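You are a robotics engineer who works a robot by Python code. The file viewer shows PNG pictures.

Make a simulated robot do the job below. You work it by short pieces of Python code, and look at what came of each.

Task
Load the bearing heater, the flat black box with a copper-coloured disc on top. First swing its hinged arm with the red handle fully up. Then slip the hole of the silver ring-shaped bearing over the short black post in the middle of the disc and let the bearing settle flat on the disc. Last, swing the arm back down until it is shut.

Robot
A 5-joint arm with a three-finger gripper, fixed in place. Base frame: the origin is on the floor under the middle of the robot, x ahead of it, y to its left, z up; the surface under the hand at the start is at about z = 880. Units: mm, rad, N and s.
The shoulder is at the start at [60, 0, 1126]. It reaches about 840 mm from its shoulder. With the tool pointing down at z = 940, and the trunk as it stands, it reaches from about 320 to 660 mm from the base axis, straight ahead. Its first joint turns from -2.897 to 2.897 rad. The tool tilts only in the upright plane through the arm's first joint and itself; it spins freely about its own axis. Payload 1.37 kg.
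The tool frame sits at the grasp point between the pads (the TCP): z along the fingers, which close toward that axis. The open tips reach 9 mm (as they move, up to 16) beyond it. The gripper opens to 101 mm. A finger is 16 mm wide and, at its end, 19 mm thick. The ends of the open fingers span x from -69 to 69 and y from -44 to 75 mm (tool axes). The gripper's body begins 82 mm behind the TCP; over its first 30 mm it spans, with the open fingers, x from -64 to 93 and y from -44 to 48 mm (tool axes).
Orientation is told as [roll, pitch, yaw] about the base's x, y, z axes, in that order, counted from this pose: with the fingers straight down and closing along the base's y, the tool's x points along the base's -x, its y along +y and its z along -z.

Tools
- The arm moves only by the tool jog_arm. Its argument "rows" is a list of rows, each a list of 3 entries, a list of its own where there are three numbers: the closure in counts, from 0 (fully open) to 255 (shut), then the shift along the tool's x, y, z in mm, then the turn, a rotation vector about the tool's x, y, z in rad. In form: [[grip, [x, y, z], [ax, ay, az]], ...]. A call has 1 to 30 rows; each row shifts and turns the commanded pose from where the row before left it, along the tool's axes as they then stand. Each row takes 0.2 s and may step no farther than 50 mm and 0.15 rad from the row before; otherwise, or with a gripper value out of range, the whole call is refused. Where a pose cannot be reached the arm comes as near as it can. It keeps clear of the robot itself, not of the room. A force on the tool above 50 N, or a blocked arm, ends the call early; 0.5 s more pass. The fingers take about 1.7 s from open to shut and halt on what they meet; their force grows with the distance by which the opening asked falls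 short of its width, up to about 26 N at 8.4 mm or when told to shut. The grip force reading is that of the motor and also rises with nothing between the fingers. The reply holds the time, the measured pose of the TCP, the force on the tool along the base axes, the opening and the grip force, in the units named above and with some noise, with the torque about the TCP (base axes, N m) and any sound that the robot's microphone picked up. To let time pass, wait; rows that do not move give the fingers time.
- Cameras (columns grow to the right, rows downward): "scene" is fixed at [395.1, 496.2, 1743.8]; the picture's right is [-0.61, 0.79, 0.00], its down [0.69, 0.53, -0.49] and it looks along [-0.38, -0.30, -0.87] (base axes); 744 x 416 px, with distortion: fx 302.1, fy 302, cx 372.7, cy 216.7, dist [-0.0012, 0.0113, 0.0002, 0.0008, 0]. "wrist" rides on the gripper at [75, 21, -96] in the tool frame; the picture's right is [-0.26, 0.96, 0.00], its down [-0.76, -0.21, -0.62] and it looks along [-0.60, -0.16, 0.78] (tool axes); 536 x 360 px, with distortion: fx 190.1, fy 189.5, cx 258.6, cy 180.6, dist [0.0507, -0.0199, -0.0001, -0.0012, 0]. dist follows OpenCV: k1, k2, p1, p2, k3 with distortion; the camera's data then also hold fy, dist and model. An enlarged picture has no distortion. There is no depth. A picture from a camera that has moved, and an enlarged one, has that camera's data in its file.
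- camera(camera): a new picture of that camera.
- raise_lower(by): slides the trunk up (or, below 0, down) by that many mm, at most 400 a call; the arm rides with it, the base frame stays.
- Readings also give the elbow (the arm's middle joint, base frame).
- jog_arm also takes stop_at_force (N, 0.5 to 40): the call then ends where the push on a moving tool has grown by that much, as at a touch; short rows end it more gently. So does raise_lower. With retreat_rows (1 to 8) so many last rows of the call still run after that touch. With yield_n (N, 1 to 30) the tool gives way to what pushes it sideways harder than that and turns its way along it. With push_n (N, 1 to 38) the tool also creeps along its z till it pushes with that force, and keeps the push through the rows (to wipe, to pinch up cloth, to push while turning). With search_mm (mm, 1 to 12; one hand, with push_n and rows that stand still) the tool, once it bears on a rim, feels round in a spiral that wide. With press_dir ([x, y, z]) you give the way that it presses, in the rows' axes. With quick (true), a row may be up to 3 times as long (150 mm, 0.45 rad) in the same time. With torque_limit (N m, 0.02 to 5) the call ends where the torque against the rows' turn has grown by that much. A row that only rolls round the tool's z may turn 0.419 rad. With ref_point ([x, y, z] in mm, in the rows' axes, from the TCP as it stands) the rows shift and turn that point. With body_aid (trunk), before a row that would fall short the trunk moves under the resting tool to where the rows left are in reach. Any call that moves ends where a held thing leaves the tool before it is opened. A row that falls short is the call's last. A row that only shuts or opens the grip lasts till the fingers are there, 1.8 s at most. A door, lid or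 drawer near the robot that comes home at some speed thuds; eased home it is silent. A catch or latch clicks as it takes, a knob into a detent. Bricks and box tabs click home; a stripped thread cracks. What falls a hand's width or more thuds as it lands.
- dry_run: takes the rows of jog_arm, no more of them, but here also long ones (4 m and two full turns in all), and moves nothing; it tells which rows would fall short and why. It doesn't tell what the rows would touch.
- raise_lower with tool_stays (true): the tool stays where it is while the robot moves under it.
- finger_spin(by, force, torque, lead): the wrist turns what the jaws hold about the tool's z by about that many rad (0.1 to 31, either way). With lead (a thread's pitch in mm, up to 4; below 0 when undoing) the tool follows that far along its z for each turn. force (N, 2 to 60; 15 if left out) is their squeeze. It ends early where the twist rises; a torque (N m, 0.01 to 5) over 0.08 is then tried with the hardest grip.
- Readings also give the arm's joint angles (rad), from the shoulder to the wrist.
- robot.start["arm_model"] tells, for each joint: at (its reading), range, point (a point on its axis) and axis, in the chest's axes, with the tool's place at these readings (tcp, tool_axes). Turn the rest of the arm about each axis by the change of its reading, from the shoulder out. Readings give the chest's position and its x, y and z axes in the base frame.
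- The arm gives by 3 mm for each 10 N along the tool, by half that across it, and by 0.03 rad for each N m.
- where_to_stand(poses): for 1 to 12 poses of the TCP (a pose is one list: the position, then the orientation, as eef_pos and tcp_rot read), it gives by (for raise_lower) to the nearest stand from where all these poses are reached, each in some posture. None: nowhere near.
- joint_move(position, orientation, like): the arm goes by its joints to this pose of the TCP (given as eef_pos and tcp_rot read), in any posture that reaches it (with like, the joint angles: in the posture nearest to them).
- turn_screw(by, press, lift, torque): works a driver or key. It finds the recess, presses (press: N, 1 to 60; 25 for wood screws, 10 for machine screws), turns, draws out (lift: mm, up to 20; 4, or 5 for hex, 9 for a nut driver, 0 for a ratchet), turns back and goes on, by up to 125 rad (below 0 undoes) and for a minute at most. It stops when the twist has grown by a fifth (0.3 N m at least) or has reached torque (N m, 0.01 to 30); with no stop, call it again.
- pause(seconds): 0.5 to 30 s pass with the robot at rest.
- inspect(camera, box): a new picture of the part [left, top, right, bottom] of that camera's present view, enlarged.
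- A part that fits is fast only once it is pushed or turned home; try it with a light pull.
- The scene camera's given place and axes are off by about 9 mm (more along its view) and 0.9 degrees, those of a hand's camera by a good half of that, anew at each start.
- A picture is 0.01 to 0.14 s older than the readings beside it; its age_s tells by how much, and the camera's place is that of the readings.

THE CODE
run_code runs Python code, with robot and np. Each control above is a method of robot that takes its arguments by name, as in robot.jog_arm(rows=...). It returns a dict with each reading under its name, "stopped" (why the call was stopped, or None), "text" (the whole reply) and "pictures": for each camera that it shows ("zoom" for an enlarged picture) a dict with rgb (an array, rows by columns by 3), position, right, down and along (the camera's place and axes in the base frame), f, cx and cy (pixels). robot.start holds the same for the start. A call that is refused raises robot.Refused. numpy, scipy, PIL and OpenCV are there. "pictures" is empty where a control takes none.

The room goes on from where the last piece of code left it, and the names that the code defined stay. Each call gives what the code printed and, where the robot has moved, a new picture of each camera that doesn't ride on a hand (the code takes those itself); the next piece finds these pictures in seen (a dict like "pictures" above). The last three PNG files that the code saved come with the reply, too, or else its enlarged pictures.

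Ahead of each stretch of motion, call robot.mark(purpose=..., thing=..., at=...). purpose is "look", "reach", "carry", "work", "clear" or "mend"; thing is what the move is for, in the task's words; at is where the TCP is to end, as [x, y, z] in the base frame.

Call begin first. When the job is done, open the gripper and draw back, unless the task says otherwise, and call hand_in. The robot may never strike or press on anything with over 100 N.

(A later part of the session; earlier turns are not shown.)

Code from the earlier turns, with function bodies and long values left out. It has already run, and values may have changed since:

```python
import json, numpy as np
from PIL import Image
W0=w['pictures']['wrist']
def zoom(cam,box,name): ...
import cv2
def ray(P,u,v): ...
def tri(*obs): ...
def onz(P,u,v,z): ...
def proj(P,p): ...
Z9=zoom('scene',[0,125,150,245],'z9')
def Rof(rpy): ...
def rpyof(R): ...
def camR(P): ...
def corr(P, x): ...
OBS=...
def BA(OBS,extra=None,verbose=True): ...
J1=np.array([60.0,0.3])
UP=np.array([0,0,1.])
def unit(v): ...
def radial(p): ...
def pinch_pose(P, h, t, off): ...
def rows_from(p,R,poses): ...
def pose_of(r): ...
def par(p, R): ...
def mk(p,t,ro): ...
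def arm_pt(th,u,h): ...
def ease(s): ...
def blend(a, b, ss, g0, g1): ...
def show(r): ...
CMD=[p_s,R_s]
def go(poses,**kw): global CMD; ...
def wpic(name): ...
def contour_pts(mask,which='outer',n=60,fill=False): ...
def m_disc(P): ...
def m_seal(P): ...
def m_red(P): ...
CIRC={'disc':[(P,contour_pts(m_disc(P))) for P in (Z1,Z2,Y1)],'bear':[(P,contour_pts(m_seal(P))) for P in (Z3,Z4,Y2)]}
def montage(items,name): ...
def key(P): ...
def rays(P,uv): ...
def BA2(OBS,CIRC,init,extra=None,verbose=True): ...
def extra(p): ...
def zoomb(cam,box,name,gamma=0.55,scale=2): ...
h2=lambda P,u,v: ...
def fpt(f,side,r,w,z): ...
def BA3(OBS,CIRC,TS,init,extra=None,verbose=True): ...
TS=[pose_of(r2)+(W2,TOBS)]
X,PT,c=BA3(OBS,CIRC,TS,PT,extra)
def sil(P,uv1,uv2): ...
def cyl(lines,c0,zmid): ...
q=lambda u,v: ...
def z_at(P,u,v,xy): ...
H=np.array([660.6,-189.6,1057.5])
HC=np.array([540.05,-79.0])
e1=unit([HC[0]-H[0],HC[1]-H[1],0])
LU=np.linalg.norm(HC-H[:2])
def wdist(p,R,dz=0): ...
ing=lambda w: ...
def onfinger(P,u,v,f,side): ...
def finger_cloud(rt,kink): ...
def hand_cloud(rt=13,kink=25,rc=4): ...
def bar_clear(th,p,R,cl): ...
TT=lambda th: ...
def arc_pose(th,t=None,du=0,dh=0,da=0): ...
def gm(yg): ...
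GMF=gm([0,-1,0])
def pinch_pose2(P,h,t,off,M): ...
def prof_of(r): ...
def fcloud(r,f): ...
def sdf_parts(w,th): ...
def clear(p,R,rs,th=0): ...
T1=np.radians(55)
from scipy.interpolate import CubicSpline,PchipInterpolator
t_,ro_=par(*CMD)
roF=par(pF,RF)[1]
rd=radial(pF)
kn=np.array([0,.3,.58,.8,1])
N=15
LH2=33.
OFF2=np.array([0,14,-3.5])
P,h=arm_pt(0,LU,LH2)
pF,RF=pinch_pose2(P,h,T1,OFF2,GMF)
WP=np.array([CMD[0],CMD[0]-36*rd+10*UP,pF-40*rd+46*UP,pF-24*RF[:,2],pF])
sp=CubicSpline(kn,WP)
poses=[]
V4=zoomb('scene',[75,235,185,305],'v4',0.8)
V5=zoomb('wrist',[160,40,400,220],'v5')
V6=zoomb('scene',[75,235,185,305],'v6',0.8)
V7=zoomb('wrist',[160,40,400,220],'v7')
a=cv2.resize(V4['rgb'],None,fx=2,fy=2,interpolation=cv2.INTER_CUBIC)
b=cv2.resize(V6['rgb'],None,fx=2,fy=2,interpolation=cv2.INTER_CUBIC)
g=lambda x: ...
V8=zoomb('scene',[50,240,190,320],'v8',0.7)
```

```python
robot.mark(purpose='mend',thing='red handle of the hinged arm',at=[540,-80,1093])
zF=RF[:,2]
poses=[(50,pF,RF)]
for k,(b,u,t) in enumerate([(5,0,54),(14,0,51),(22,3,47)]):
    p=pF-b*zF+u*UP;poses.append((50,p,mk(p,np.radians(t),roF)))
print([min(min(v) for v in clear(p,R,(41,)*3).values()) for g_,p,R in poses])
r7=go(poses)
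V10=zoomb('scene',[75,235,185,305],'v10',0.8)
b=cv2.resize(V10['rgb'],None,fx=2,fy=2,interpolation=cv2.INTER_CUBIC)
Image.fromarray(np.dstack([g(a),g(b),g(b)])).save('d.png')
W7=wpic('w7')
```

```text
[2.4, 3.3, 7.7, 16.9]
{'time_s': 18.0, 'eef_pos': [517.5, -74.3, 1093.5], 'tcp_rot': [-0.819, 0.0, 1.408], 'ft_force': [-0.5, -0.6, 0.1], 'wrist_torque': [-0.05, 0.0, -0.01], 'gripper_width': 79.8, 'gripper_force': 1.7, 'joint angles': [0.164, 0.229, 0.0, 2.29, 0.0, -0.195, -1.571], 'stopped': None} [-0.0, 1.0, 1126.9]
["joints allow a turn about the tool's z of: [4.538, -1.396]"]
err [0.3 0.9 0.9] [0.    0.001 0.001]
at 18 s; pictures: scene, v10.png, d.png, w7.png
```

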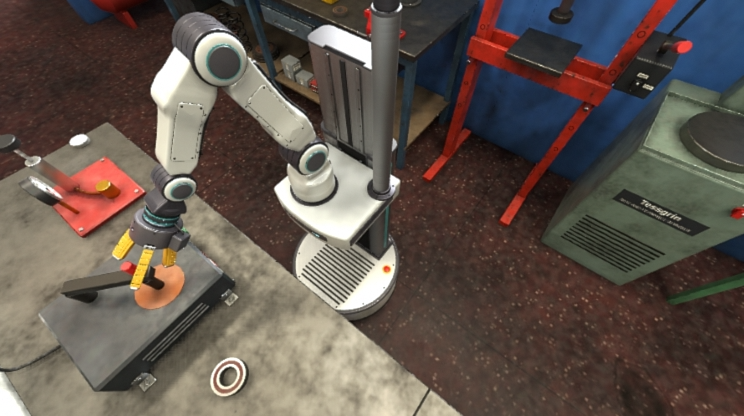

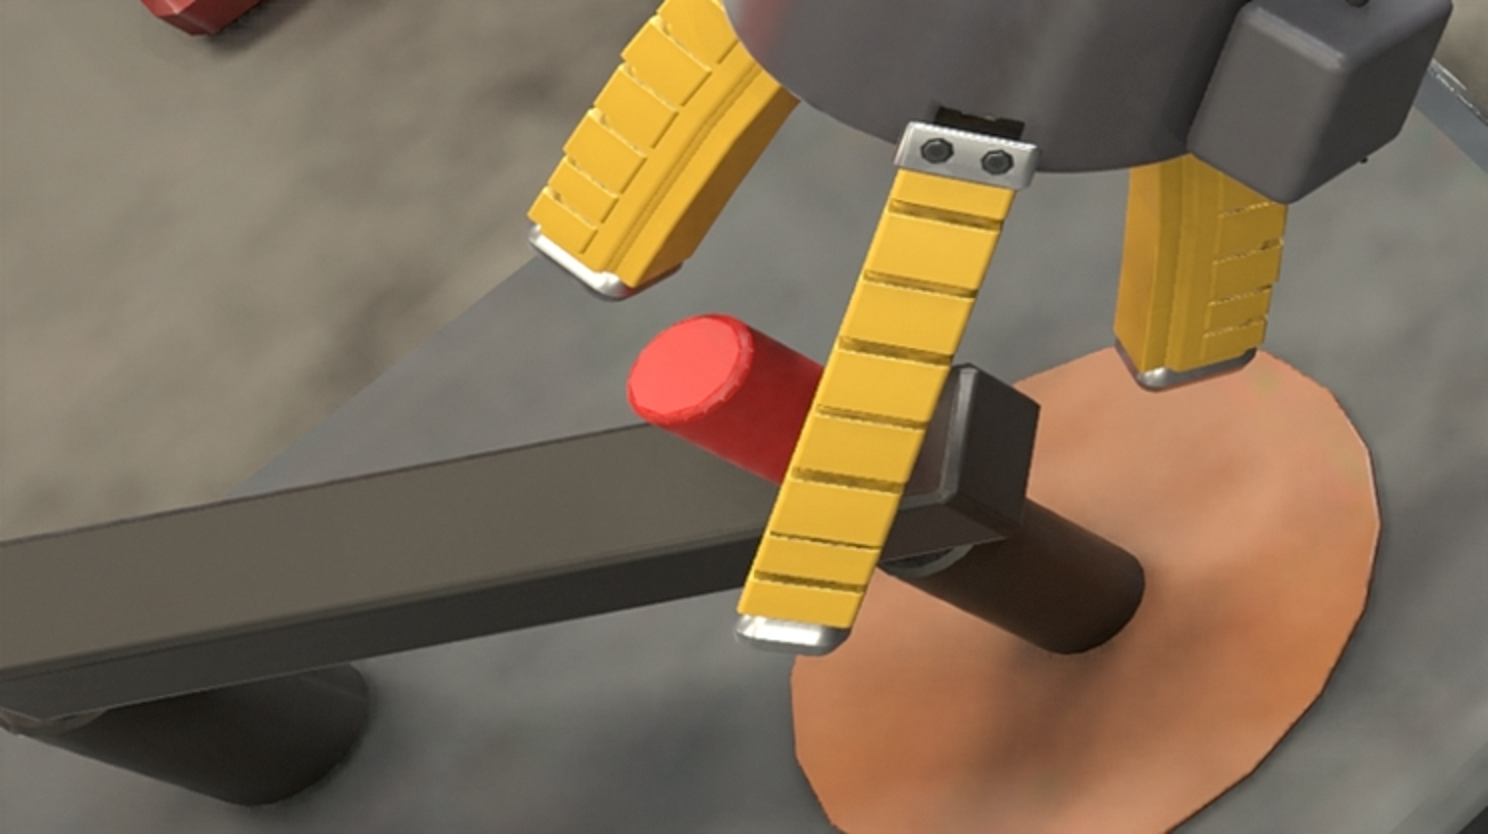

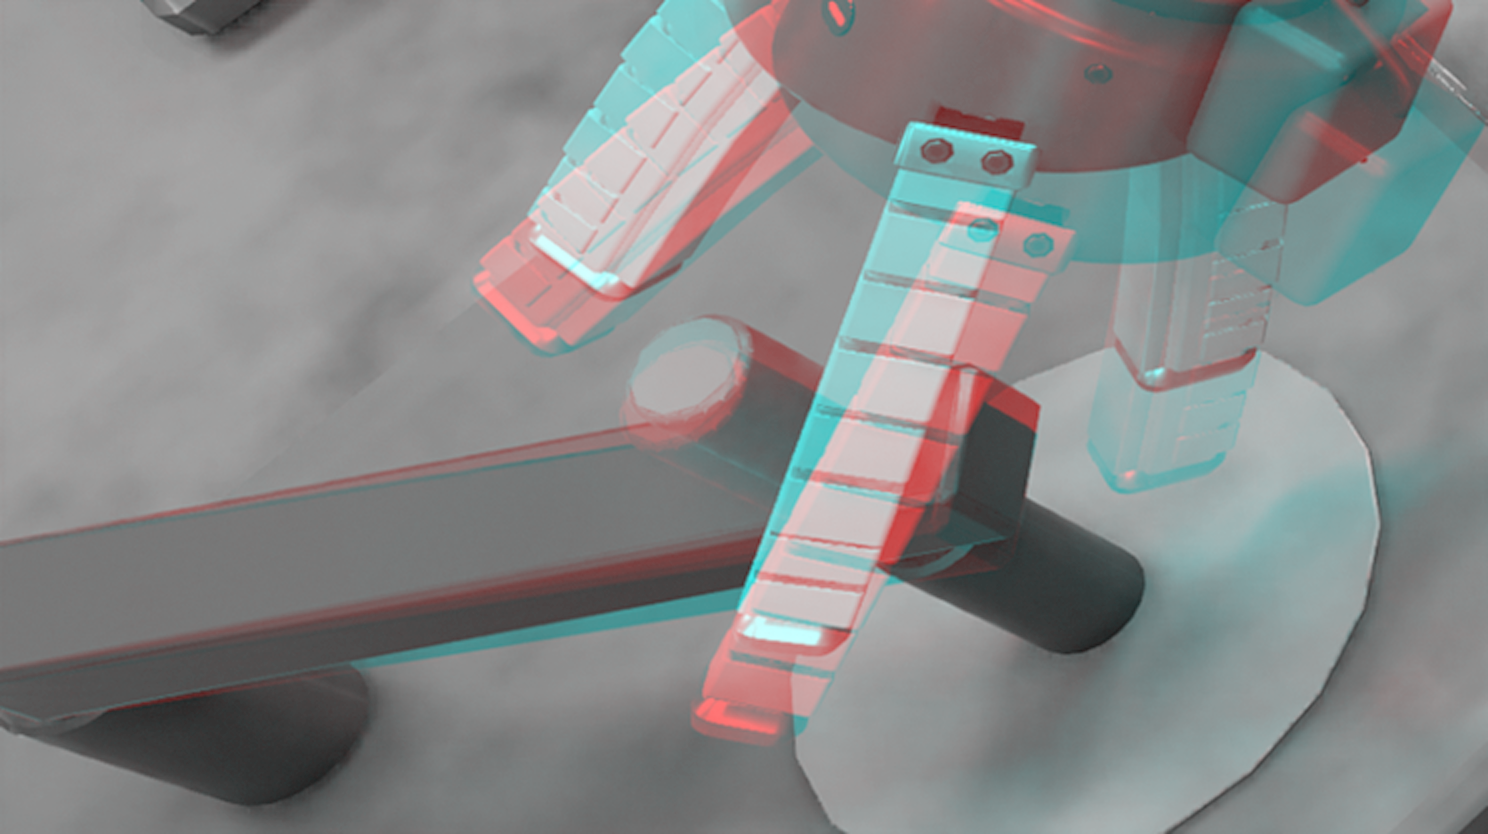

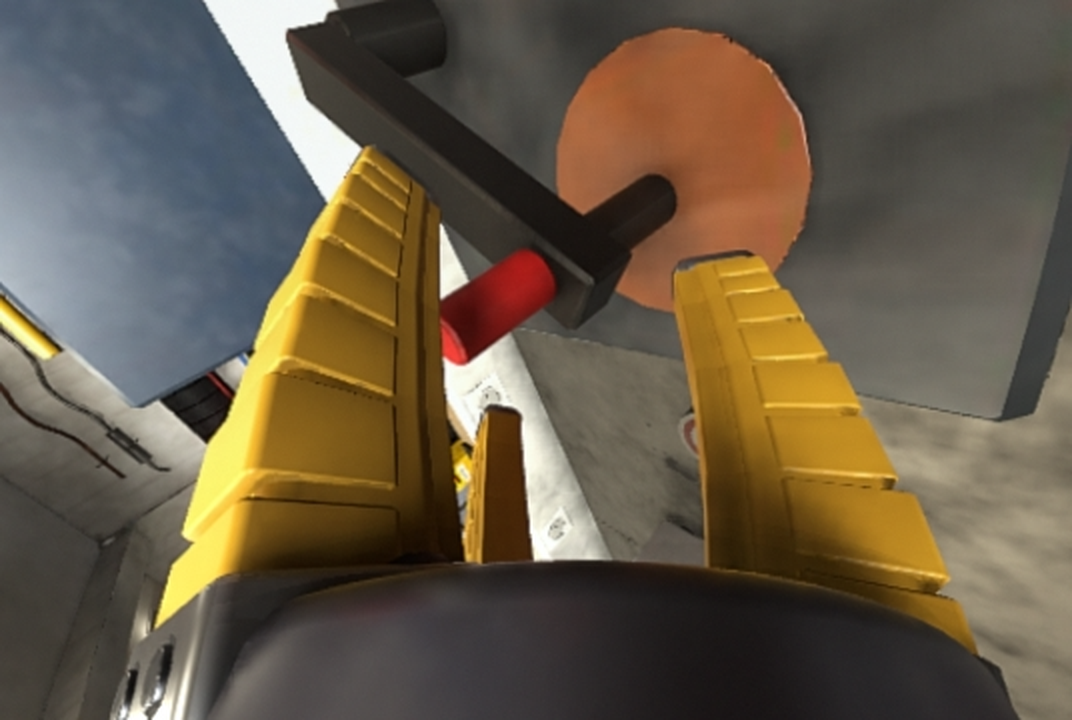

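```python
V11=zoomb('wrist',[200,90,340,190],'v11')
print('handle top from scene at z=1112.5',onz(c(V10),*q(690,370.5),1112.5).round(1))
print('pump knob',tri((c(Z9),88,62),(c(W0),27.5,230)),'gauge',onz(c(Z9),215,222,1000).round(0))
AZ0=np.arctan2(e1[1],e1[0])
def hpos(ps,z=1093.): 
    a_=AZ0+np.radians(ps);return np.array([H[0]+LU*np.cos(a_),H[1]+LU*np.sin(a_),z])
print([hpos(x).round(1) for x in (1,1.5,2)])
for ps in (60,80,90,100,110,120,130):
    p=hpos(ps);o=[]
    for dz in (0,60):
        for t in np.arange(0,50,.5):
            if wdist(p,mk(p,np.radians(t),0),dz)<600:o.append(float(t));break
    print(ps,p.round(0),o)
```

```text
handle top from scene at z=1112.5 [ 536.7  -83.3 1112.5]
pump knob (array([ 540.6, -706. , 1109.1]), [2.3, 2.3]) gauge [ 577. -619. 1000.]
[array([ 538.1,  -81.1, 1093. ]), array([ 537.2,  -82.2, 1093. ]), array([ 536.3,  -83.3, 1093. ])]
60 [ 505. -239. 1093.] [0.0, 0.0]
80 [ 531. -289. 1093.] [0.0, 0.0]
90 [ 550. -310. 1093.] [4.0, 0.0]
100 [ 573. -328. 1093.] [10.5, 6.5]
110 [ 598. -341. 1093.] [17.0, 13.0]
120 [ 625. -349. 1093.] [23.5, 19.5]
130 [ 653. -353. 1093.] [29.5, 26.0]
at 18 s; pictures: v11.png
```

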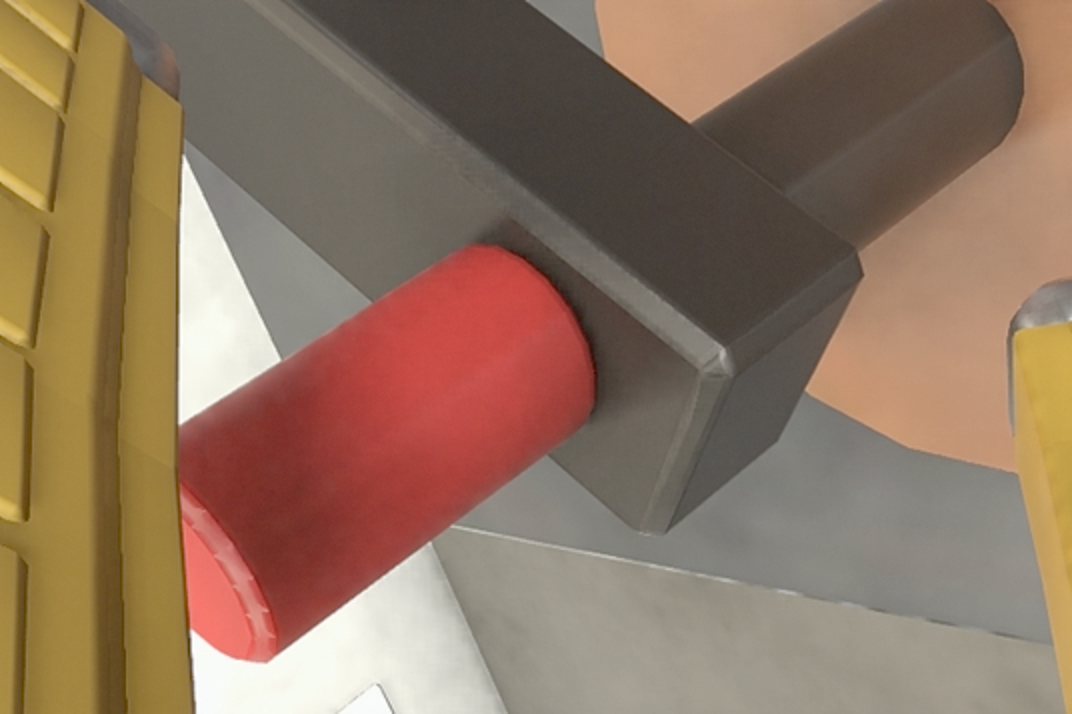

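```python
ZR=1091.
def hold(ps,t,ro):
    ring=hpos(ps,ZR);p=ring.copy()
    for _ in range(3):
        R=mk(p,t,ro);p=ring-8*R[:,2]
    return p,mk(p,t,ro)
RO0=np.radians(-5);TG=np.radians(5)
pH,RH=hold(1.9,TG,RO0)
t_,ro_=par(*CMD);p0=CMD[0].copy();poses=[];N=12
for i in range(1,N+1):
    s=0.65*i/N+0.35*ease(i/N)
    p=p0+(pH-p0)*ease(s)+UP*9*np.sin(np.pi*s);R=mk(p,t_+(TG-t_)*s,ro_+(RO0-ro_)*s)
    g_=np.interp(s,[0,.5,1],[50,70,125]);poses.append((g_,p,R))
    print(i,p.round(0),{k:min(v) for k,v in clear(p,R,((99-0.387*g_)/2+1,)*3).items()})
rows=rows_from(*CMD,poses);print(max(np.linalg.norm(r[2]) for r in rows),robot.dry_run(rows=rows)['text'])
```

```text
1 [ 517.  -75. 1094.] {'A': 17.9, 'B': 21.9, 'C': 17.9}
2 [ 518.  -76. 1097.] {'A': 18.8, 'B': 23.5, 'C': 15.1}
3 [ 519.  -76. 1099.] {'A': 19.2, 'B': 25.1, 'C': 12.7}
4 [ 521.  -77. 1101.] {'A': 19.2, 'B': 26.6, 'C': 11.2}
5 [ 524.  -78. 1103.] {'A': 19.7, 'B': 27.8, 'C': 11.0}
6 [ 526.  -79. 1105.] {'A': 20.7, 'B': 28.6, 'C': 11.5}
7 [ 529.  -80. 1105.] {'A': 20.4, 'B': 28.0, 'C': 11.3}
8 [ 532.  -81. 1105.] {'A': 19.9, 'B': 26.7, 'C': 11.4}
9 [ 534.  -82. 1104.] {'A': 18.9, 'B': 25.0, 'C': 11.6}
10 [ 535.  -83. 1102.] {'A': 16.0, 'B': 23.3, 'C': 11.8}
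11 [ 536.  -83. 1101.] {'A': 13.9, 'B': 21.8, 'C': 11.9}
12 [ 536.  -83. 1099.] {'A': 12.3, 'B': 20.7, 'C': 11.9}
0.13273606631206153 every row is in reach
at 18 s; pictures: scene
```

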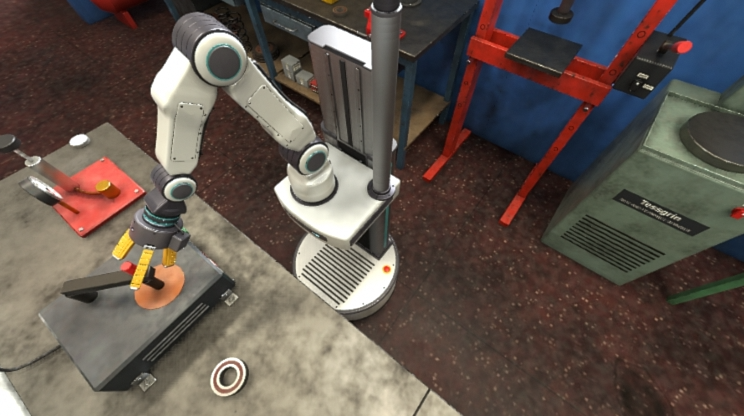

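```python
robot.mark(purpose='reach',thing='red handle of the hinged arm',at=pH.tolist())
r8=go(poses+[(216,pH,RH)])
W8=wpic('w8')
V12=zoomb('scene',[75,235,185,305],'v12',0.8)
```

```text
{'time_s': 22.7, 'eef_pos': [536.0, -83.9, 1098.4], 'tcp_rot': [-0.037, -0.077, 0.264], 'ft_force': [-2.0, 0.1, 0.4], 'wrist_torque': [-0.02, 0.0, -0.04], 'gripper_width': 17.2, 'gripper_force': 12.6, 'joint angles': [0.175, 0.548, 0.0, 1.396, 0.0, 1.112, -0.436], 'stopped': None} [0.2, 1.1, 1126.9]
["joints allow a turn about the tool's z of: [3.316, -2.443]"]
err [ 0.2 -1.  -0.6] [-0.001  0.002 -0.001]
at 23 s; pictures: scene, w8.png, v12.png
```

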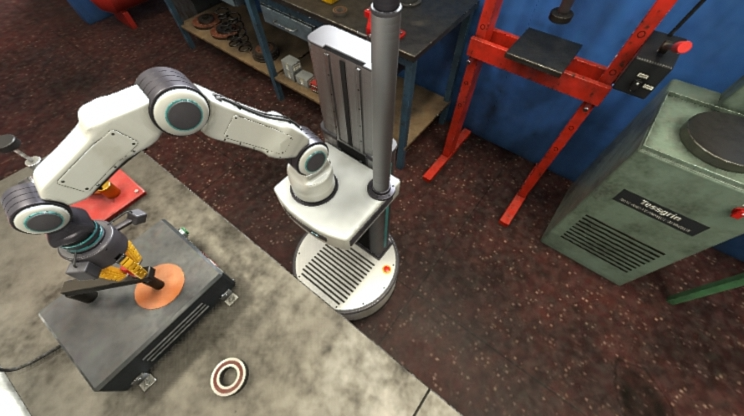

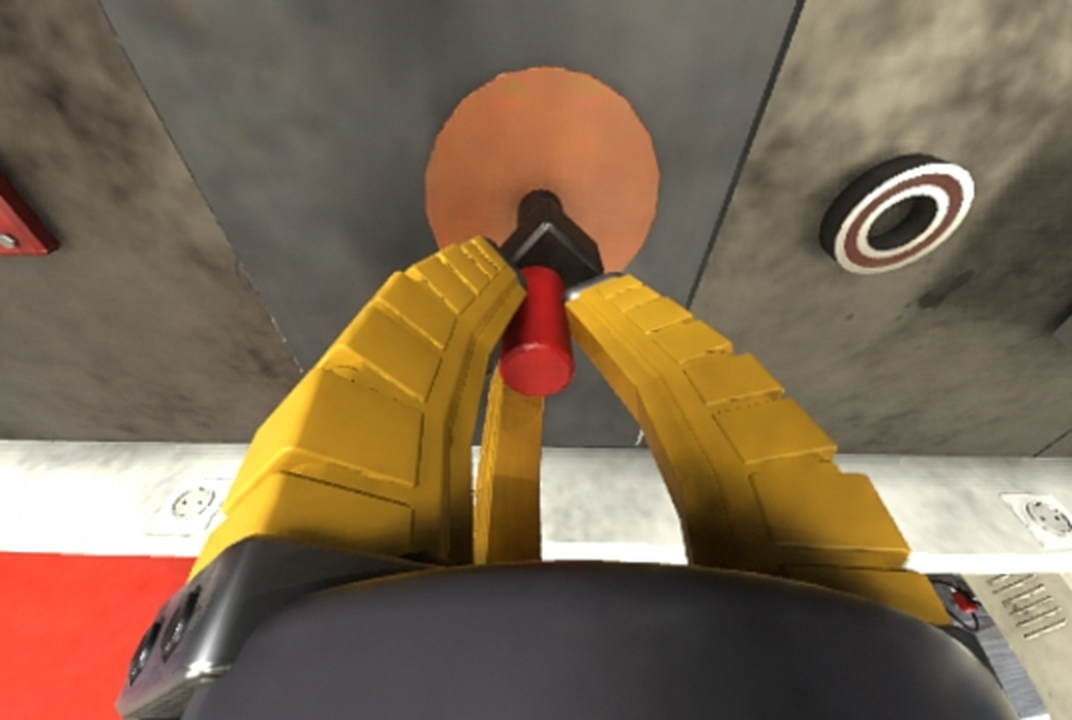

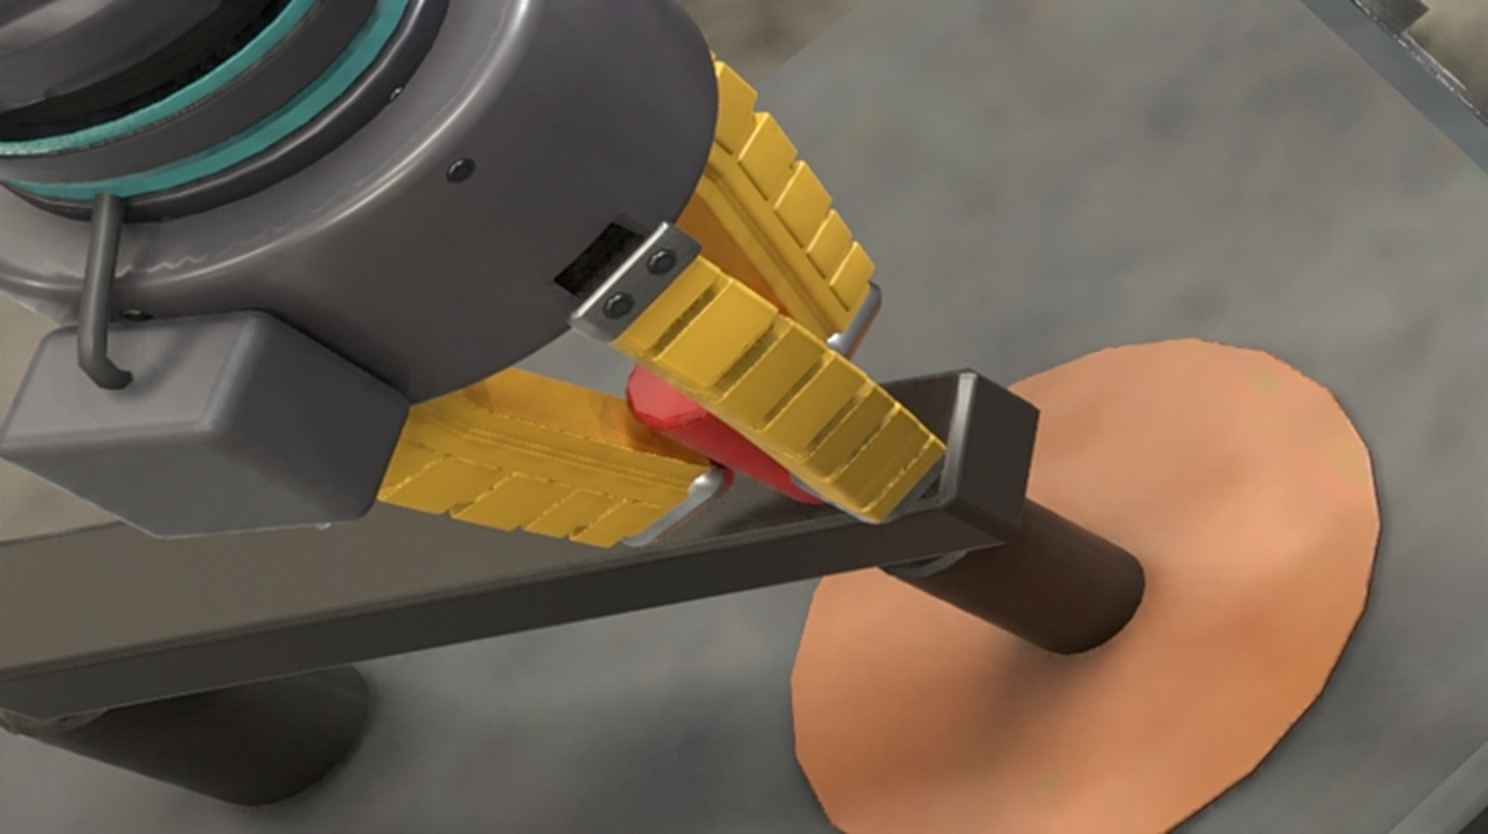

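```python
K1=robot.inspect(camera='wrist',box=[400,65,500,145])['pictures']['zoom']
K2=robot.inspect(camera='wrist',box=[195,25,345,150])['pictures']['zoom']
azim=lambda p:np.arctan2(p[1]-J1[1],p[0]-J1[0])
TS_=lambda ps:np.radians(np.interp(ps,[0,70,85,100,110,120,130],[5,5,6.5,11.5,17.5,24,30]))
def swing(ps):
    ro=RO0+np.radians(min(ps,112)-1.9)-(azim(hpos(min(ps,112)))-azim(hpos(1.9)))
    return hold(ps,TS_(ps),ro)
poses=[(216,)+swing(ps) for ps in np.arange(6,111,4)]
rows=rows_from(*CMD,poses);print(len(rows),max(np.linalg.norm(r[2]) for r in rows),robot.dry_run(rows=rows)['text'])
robot.mark(purpose='work',thing='hinged arm with the red handle',at=swing(100)[0].tolist())
r9=go(poses,stop_at_force=8)
def psi_of(r):
    p,R=pose_of(r);w=p+8*R[:,2]-H
    return np.degrees((np.arctan2(w[1],w[0])-AZ0+1)%(2*np.pi)-1).round(1),np.hypot(w[0],w[1]).round(1)
print(psi_of(r9))
W9=wpic('w9')
V13=zoomb('scene',[30,180,230,320],'v13',0.8)
```

```text
27 0.0813851700250113 every row is in reach
{'time_s': 32.6, 'eef_pos': [530.3, -287.8, 1098.0], 'tcp_rot': [-0.079, 0.058, 1.648], 'ft_force': [1.4, 2.6, 2.4], 'wrist_torque': [0.03, 0.0, 0.0], 'gripper_width': 17.7, 'gripper_force': 13.4, 'joint angles': [0.552, 0.782, 0.0, 0.953, 0.0, 1.306, -2.201], 'stopped': "stopped in row 21: the force on the tool changed by as much as was asked; the commanded pose now lies on the row's line, as far along as the tool got"} [-0.2, 1.2, 1125.2]
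["joints allow a turn about the tool's z of: [5.236, -0.698]", "stopped in row 21: the force on the tool changed by as much as was asked; the commanded pose now lies on the row's line, as far along as the tool got"]
err [-65.6  51.6  -0.6] [ 0.194  0.118 -0.49 ]
(np.float64(79.8), np.float64(162.9))
at 33 s; pictures: scene, w9.png, v13.png
```

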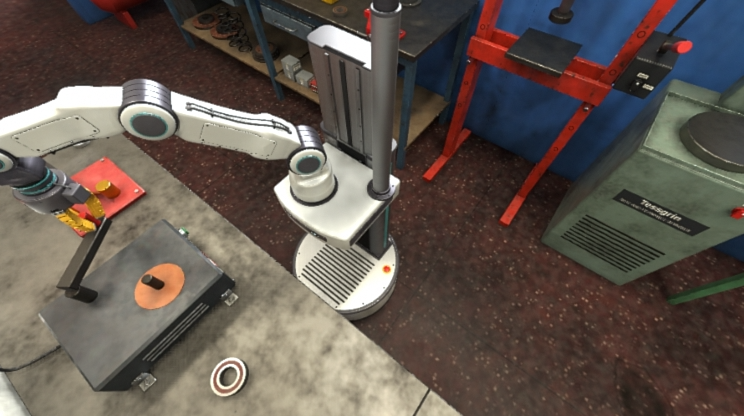

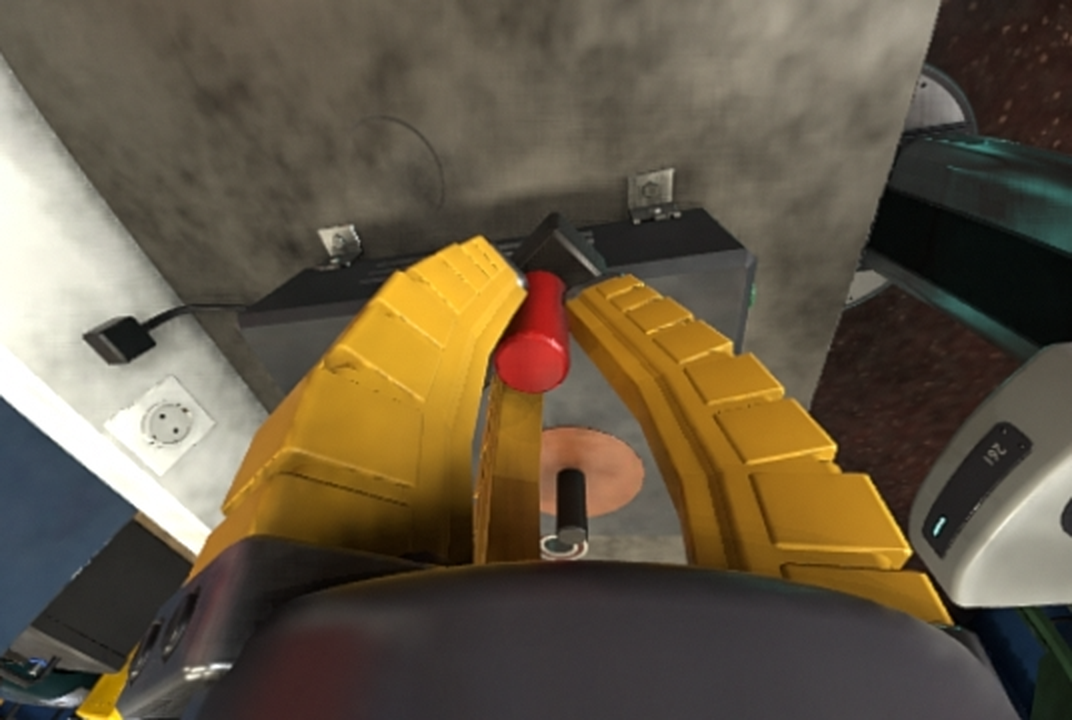

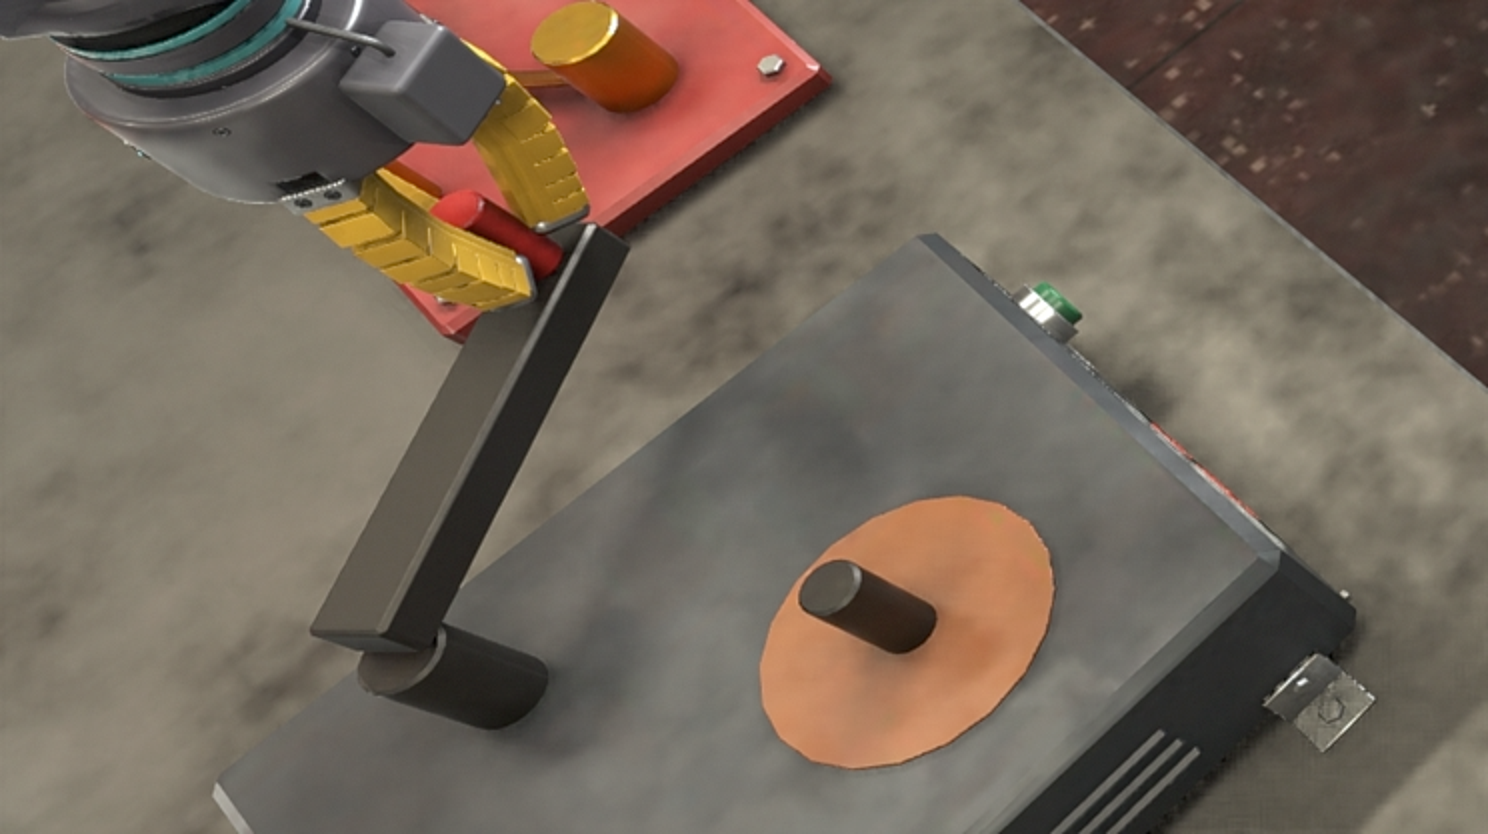

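```python
a1=onz(c(V13),*q(385,637),1068.3);a2=onz(c(V13),*q(590,227),1068.3)
print('bar angle',np.degrees(np.arctan2(*(a2-a1)[1::-1])%(2*np.pi)-AZ0).round(1))
K3=robot.inspect(camera='scene',box=[120,250,200,320])['pictures']['zoom']
ps0=float(psi_of(r9)[0])
robot.mark(purpose='work',thing='hinged arm with the red handle',at=swing(81)[0].tolist())
r10=go([(216,)+swing(ps0+d) for d in (0.7,1.4,2.1,2.8,3.5,4.2)],stop_at_force=5)
print(psi_of(r10))
V14=zoomb('scene',[30,180,230,320],'v14',0.8)
aa=cv2.resize(V13['rgb'],None,fx=2,fy=2,interpolation=cv2.INTER_CUBIC);b=cv2.resize(V14['rgb'],None,fx=2,fy=2,interpolation=cv2.INTER_CUBIC)
gg=lambda x:(255*(cv2.cvtColor(x,cv2.COLOR_RGB2GRAY)/255.)**0.6).astype(np.uint8)
Image.fromarray(np.dstack([gg(aa),gg(b),gg(b)])).save('d.png')
```

```text
bar angle 80.9
{'time_s': 33.7, 'eef_pos': [530.2, -287.8, 1098.2], 'tcp_rot': [-0.086, 0.064, 1.657], 'ft_force': [0.0, 4.4, 1.2], 'wrist_torque': [0.04, -0.01, -0.03], 'gripper_width': 17.1, 'gripper_force': 12.6, 'joint angles': [0.552, 0.775, 0.0, 0.969, 0.0, 1.29, -2.211], 'stopped': "stopped in row 3: the force on the tool changed by as much as was asked; the commanded pose now lies on the row's line, as far along as the tool got"} [-0.2, 1.3, 1125.2]
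["joints allow a turn about the tool's z of: [5.236, -0.698]", "stopped in row 3: the force on the tool changed by as much as was asked; the commanded pose now lies on the row's line, as far along as the tool got"]
err [-7.   9.7 -0.8] [ 0.006  0.001 -0.036]
(np.float64(79.8), np.float64(162.9))
at 34 s; pictures: scene, v14.png, d.png
```

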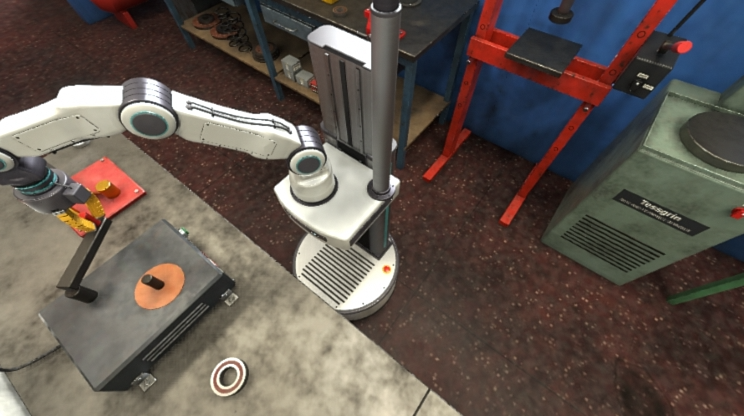

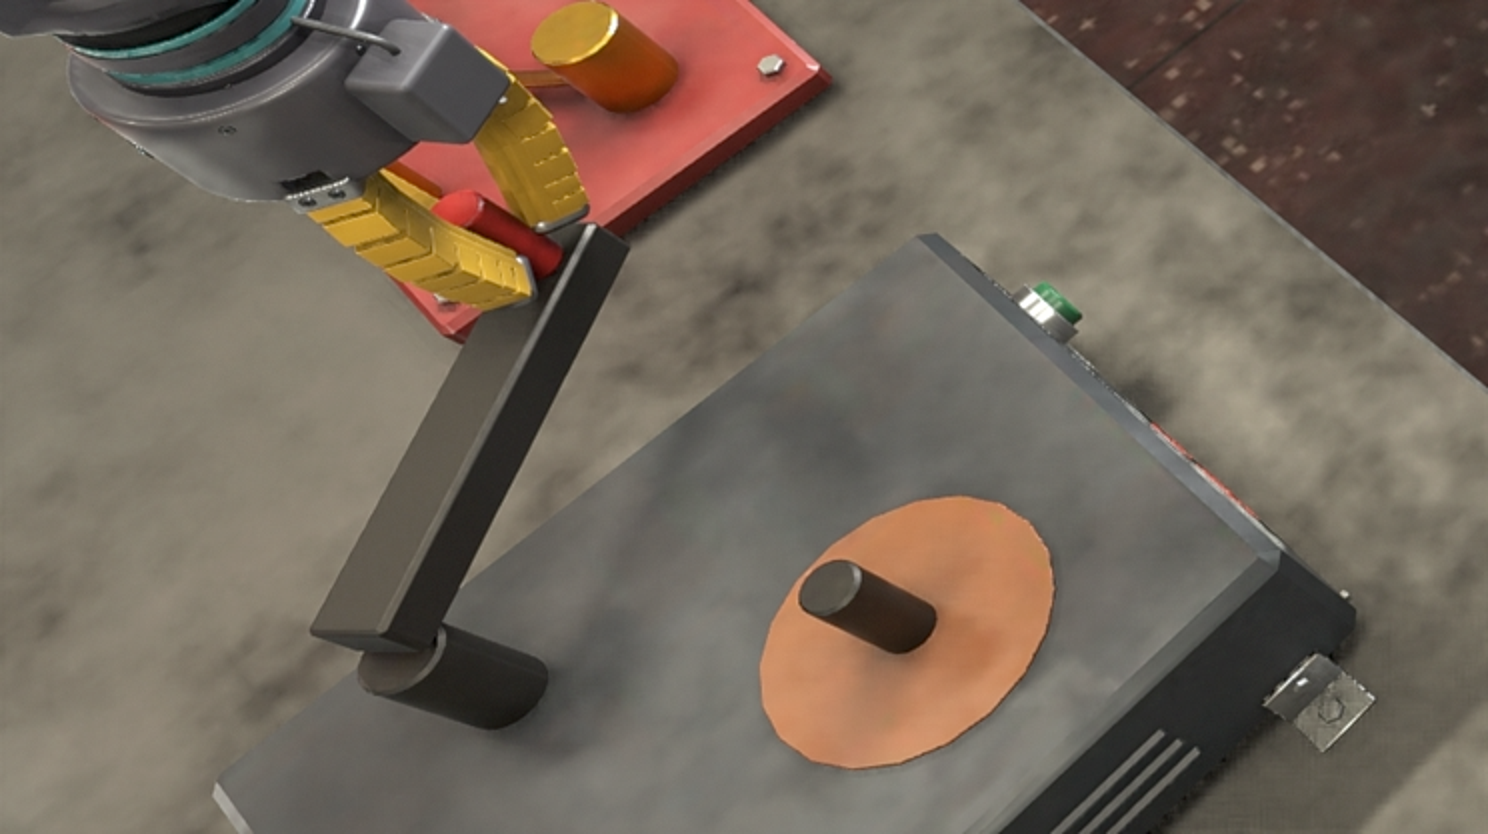

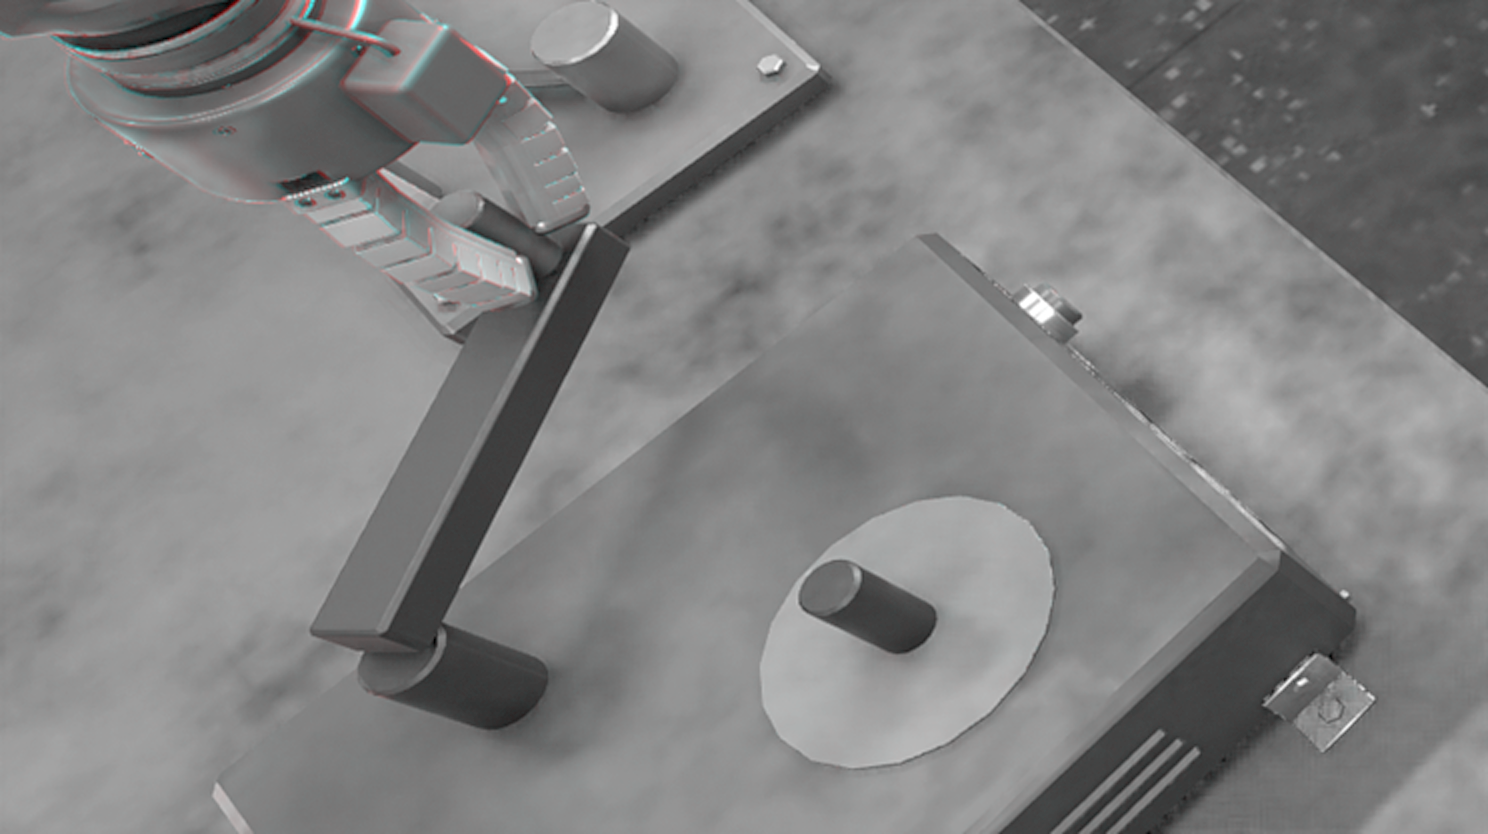

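```python
CIRC['bear'].append((K1,contour_pts(m_seal(K1))))
CIRC['disc'].append((K3,contour_pts(m_disc(K3))))
montage([CIRC['bear'][-1],CIRC['disc'][-1]],'m')
X,PT,c=BA3(OBS,CIRC,TS,PT,extra)
print('post top',z_at(c(V14),*q(829,588),HC))
print('grey box foot',onz(c(W0),436,140,881).round(0),onz(c(W0),486,177,881).round(0))
```

```text
cost 33.3 cam [11.3622  2.2654 -5.2328  0.0231 -0.0077  0.0037 -4.3537  7.8696  0.409  -0.0001 -0.0059 -0.0046] 
 sd [3.3761 3.0962 4.1258 0.0038 0.0038 0.0029 0.5122 1.046  1.3279 0.0031 0.003  0.0027]
[[ 0.3288 -0.0904 -0.7848  0.0005  0.0021  0.0004]
 [ 0.1572 -0.5707  0.6446  0.0001 -0.002  -0.0007]
 [-0.6056  0.6409  0.3338 -0.0001 -0.0002  0.0003]
 [ 0.109  -0.1314 -0.2591 -0.0009  0.     -0.0003]]
bolt1 [459.3  38.2 886.2] [1.4 1.4 2.5] [[-0.6, 0.0], [0.1, -0.1]]
bolt2 [721.6  37.4 886.2] [2.2 1.5 2.5] [[0.9, 0.1], [-0.1, 0.3]]
pbolt [ 415.7 -507.6  903.4] [2.3 5.2 4.9] [[-0.5, -0.4], [0.2, -0.2]]
htop [ 539.7  -78.9 1113.1] [1.1 0.7 1.3] [[1.1, 0.0], [0.1, -0.1], [-0.2, 0.5], [0.0, -0.1]]
fA [ 515.3  -74.7 1070.1] [1.2 0.8 1.7] [[-2.1, -0.2], [-0.0, 1.7], [0.3, -1.2]]
fB [ 534.1  -54.7 1068.3] [1.1 0.7 1.6] [[1.4, -0.3], [0.2, 0.3], [-0.5, 0.1], [0.1, 0.1]]
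rA [ 650.4 -198.8 1069.6] [1.7 1.3 1.6] [[1.1, 1.6], [0.5, -0.1], [-0.6, 0.3]]
rB [ 669.6 -179.6 1068.8] [1.8 1.3 1.6] [[-2.7, -0.5], [-0.8, -0.9], [0.7, -0.1]]
pbolt2 [ 602.5 -508.1  903.4] [3.2 5.9 4.9] [[-0.1, 0.1], [-0.0, -0.1]]
disc [539.7 -78.8 990.6  60.2] [1.2 0.9 1.8 0.3]
bear [585.7 194.7 901.9  36.1] [1.6 1.7 2.2 0.2]
finger [30.6 13.5  8.5] [0.4 0.5 1.5] [[-3.4, -0.4], [4.2, -1.6], [1.0, 1.1], [-1.1, 0.5], [-1.0, 2.2], [-0.1, 1.2], [4.9, 0.1], [-3.4, -2.9]]
post top [ 540.1  -79.  1042.8]
grey box foot [697. 431. 881.] [896. 633. 881.]
at 34 s; pictures: m.png
```

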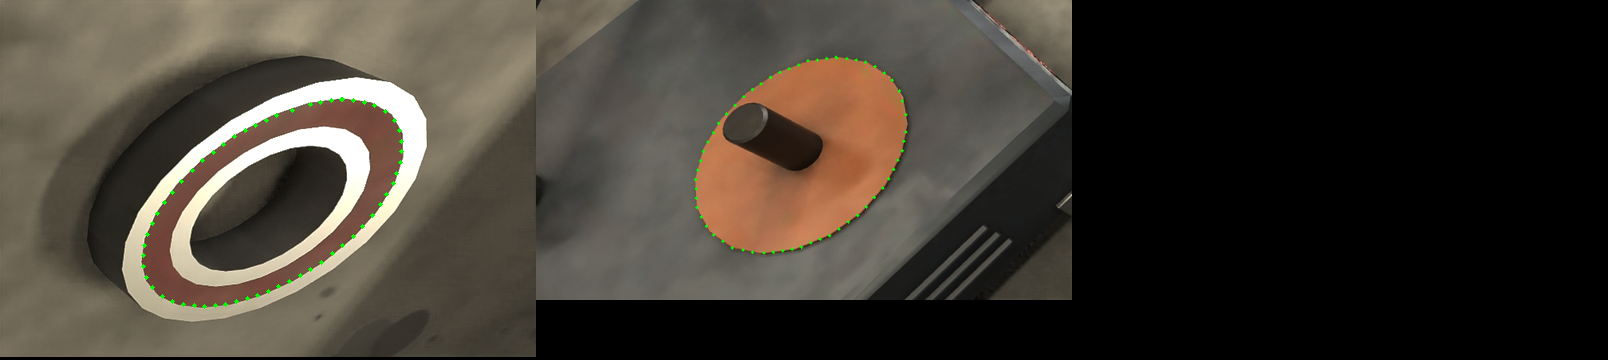

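```python
def spline_path(WP,n,mix=0.6):
    WP=np.array(WP,float);d=np.r_[0,np.cumsum(np.linalg.norm(np.diff(WP,axis=0),axis=1)**0.75)];sp=PchipInterpolator(d/d[-1],WP)
    ss=[(1-mix)*i/n+mix*ease(i/n) for i in range(1,n+1)]
    return ss,[sp(s) for s in ss]
t_,ro_=par(*CMD);YAW=ro_+azim(CMD[0]);p0=CMD[0].copy()
BE=PT['bear'][:2].copy()
robot.mark(purpose='clear',thing='red handle of the hinged arm',at=(p0+40*UP).tolist())
up_=[(130,p0,CMD[1])]
ss,pp=spline_path([p0,p0-36*CMD[1][:,2],[533,-205,1145],[555,-20,1112],[580,160,1015],[BE[0],BE[1],945]],21,0.75)
poses=up_+[(np.interp(s,[0,.08,.4],[130,120,0]),p,mk(p,t_*np.interp(s,[0.1,.5],[1,0]),YAW-azim(p))) for s,p in zip(ss,pp)]
for g_,p,R in poses: print(int(g_),p.round(0),end='; ')
rows=rows_from(*CMD,poses);print(max(np.linalg.norm(r[1]) for r in rows),robot.dry_run(rows=rows)['text'])
```

```text
130 [ 530. -288. 1098.]; 127 [ 529. -288. 1107.]; 124 [ 528. -287. 1121.]; 120 [ 527. -286. 1133.]; 105 [ 527. -278. 1138.]; 87 [ 529. -253. 1142.]; 67 [ 532. -218. 1145.]; 45 [ 535. -184. 1144.]; 22 [ 539. -146. 1140.]; 0 [ 544. -105. 1133.]; 0 [ 550.  -62. 1123.]; 0 [ 555.  -21. 1112.]; 0 [ 560.   20. 1099.]; 0 [ 566.   62. 1082.]; 0 [ 571.  100. 1062.]; 0 [ 576.  132. 1041.]; 0 [ 579.  155. 1021.]; 0 [ 582.  170. 1002.]; 0 [583. 181. 983.]; 0 [584. 188. 967.]; 0 [585. 192. 954.]; 0 [586. 195. 945.]; 45.83249161893776 every row is in reach
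at 34 s; pictures: scene
```

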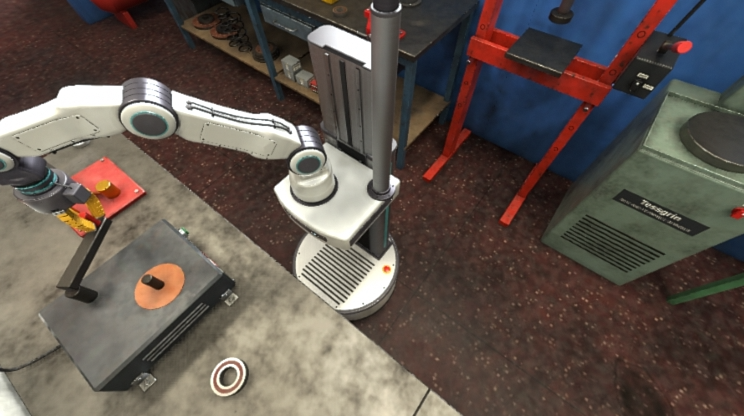

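```python
robot.mark(purpose='reach',thing='silver ring-shaped bearing',at=[BE[0],BE[1],897])
r11=go(poses)
W11=wpic('w11')
K4=zoomb('wrist',[170,30,380,200],'k4',0.8)
K5=zoomb('scene',[120,300,300,416],'k5',0.8)
```

```text
{'time_s': 40.2, 'eef_pos': [585.7, 192.2, 945.5], 'tcp_rot': [-0.002, 0.0, 1.659], 'ft_force': [0.2, 0.2, 0.3], 'wrist_torque': [-0.01, 0.01, -0.01], 'gripper_width': 98.7, 'gripper_force': 0.1, 'joint angles': [-0.349, 1.03, 0.0, 1.016, 0.0, 1.093, -1.311], 'stopped': None} [0.3, 0.8, 1125.7]
["joints allow a turn about the tool's z of: [4.189, -1.571]"]
err [-0.  -2.5  0.5] [ 0.    -0.002 -0.001]
at 40 s; pictures: scene, w11.png, k4.png, k5.png
```

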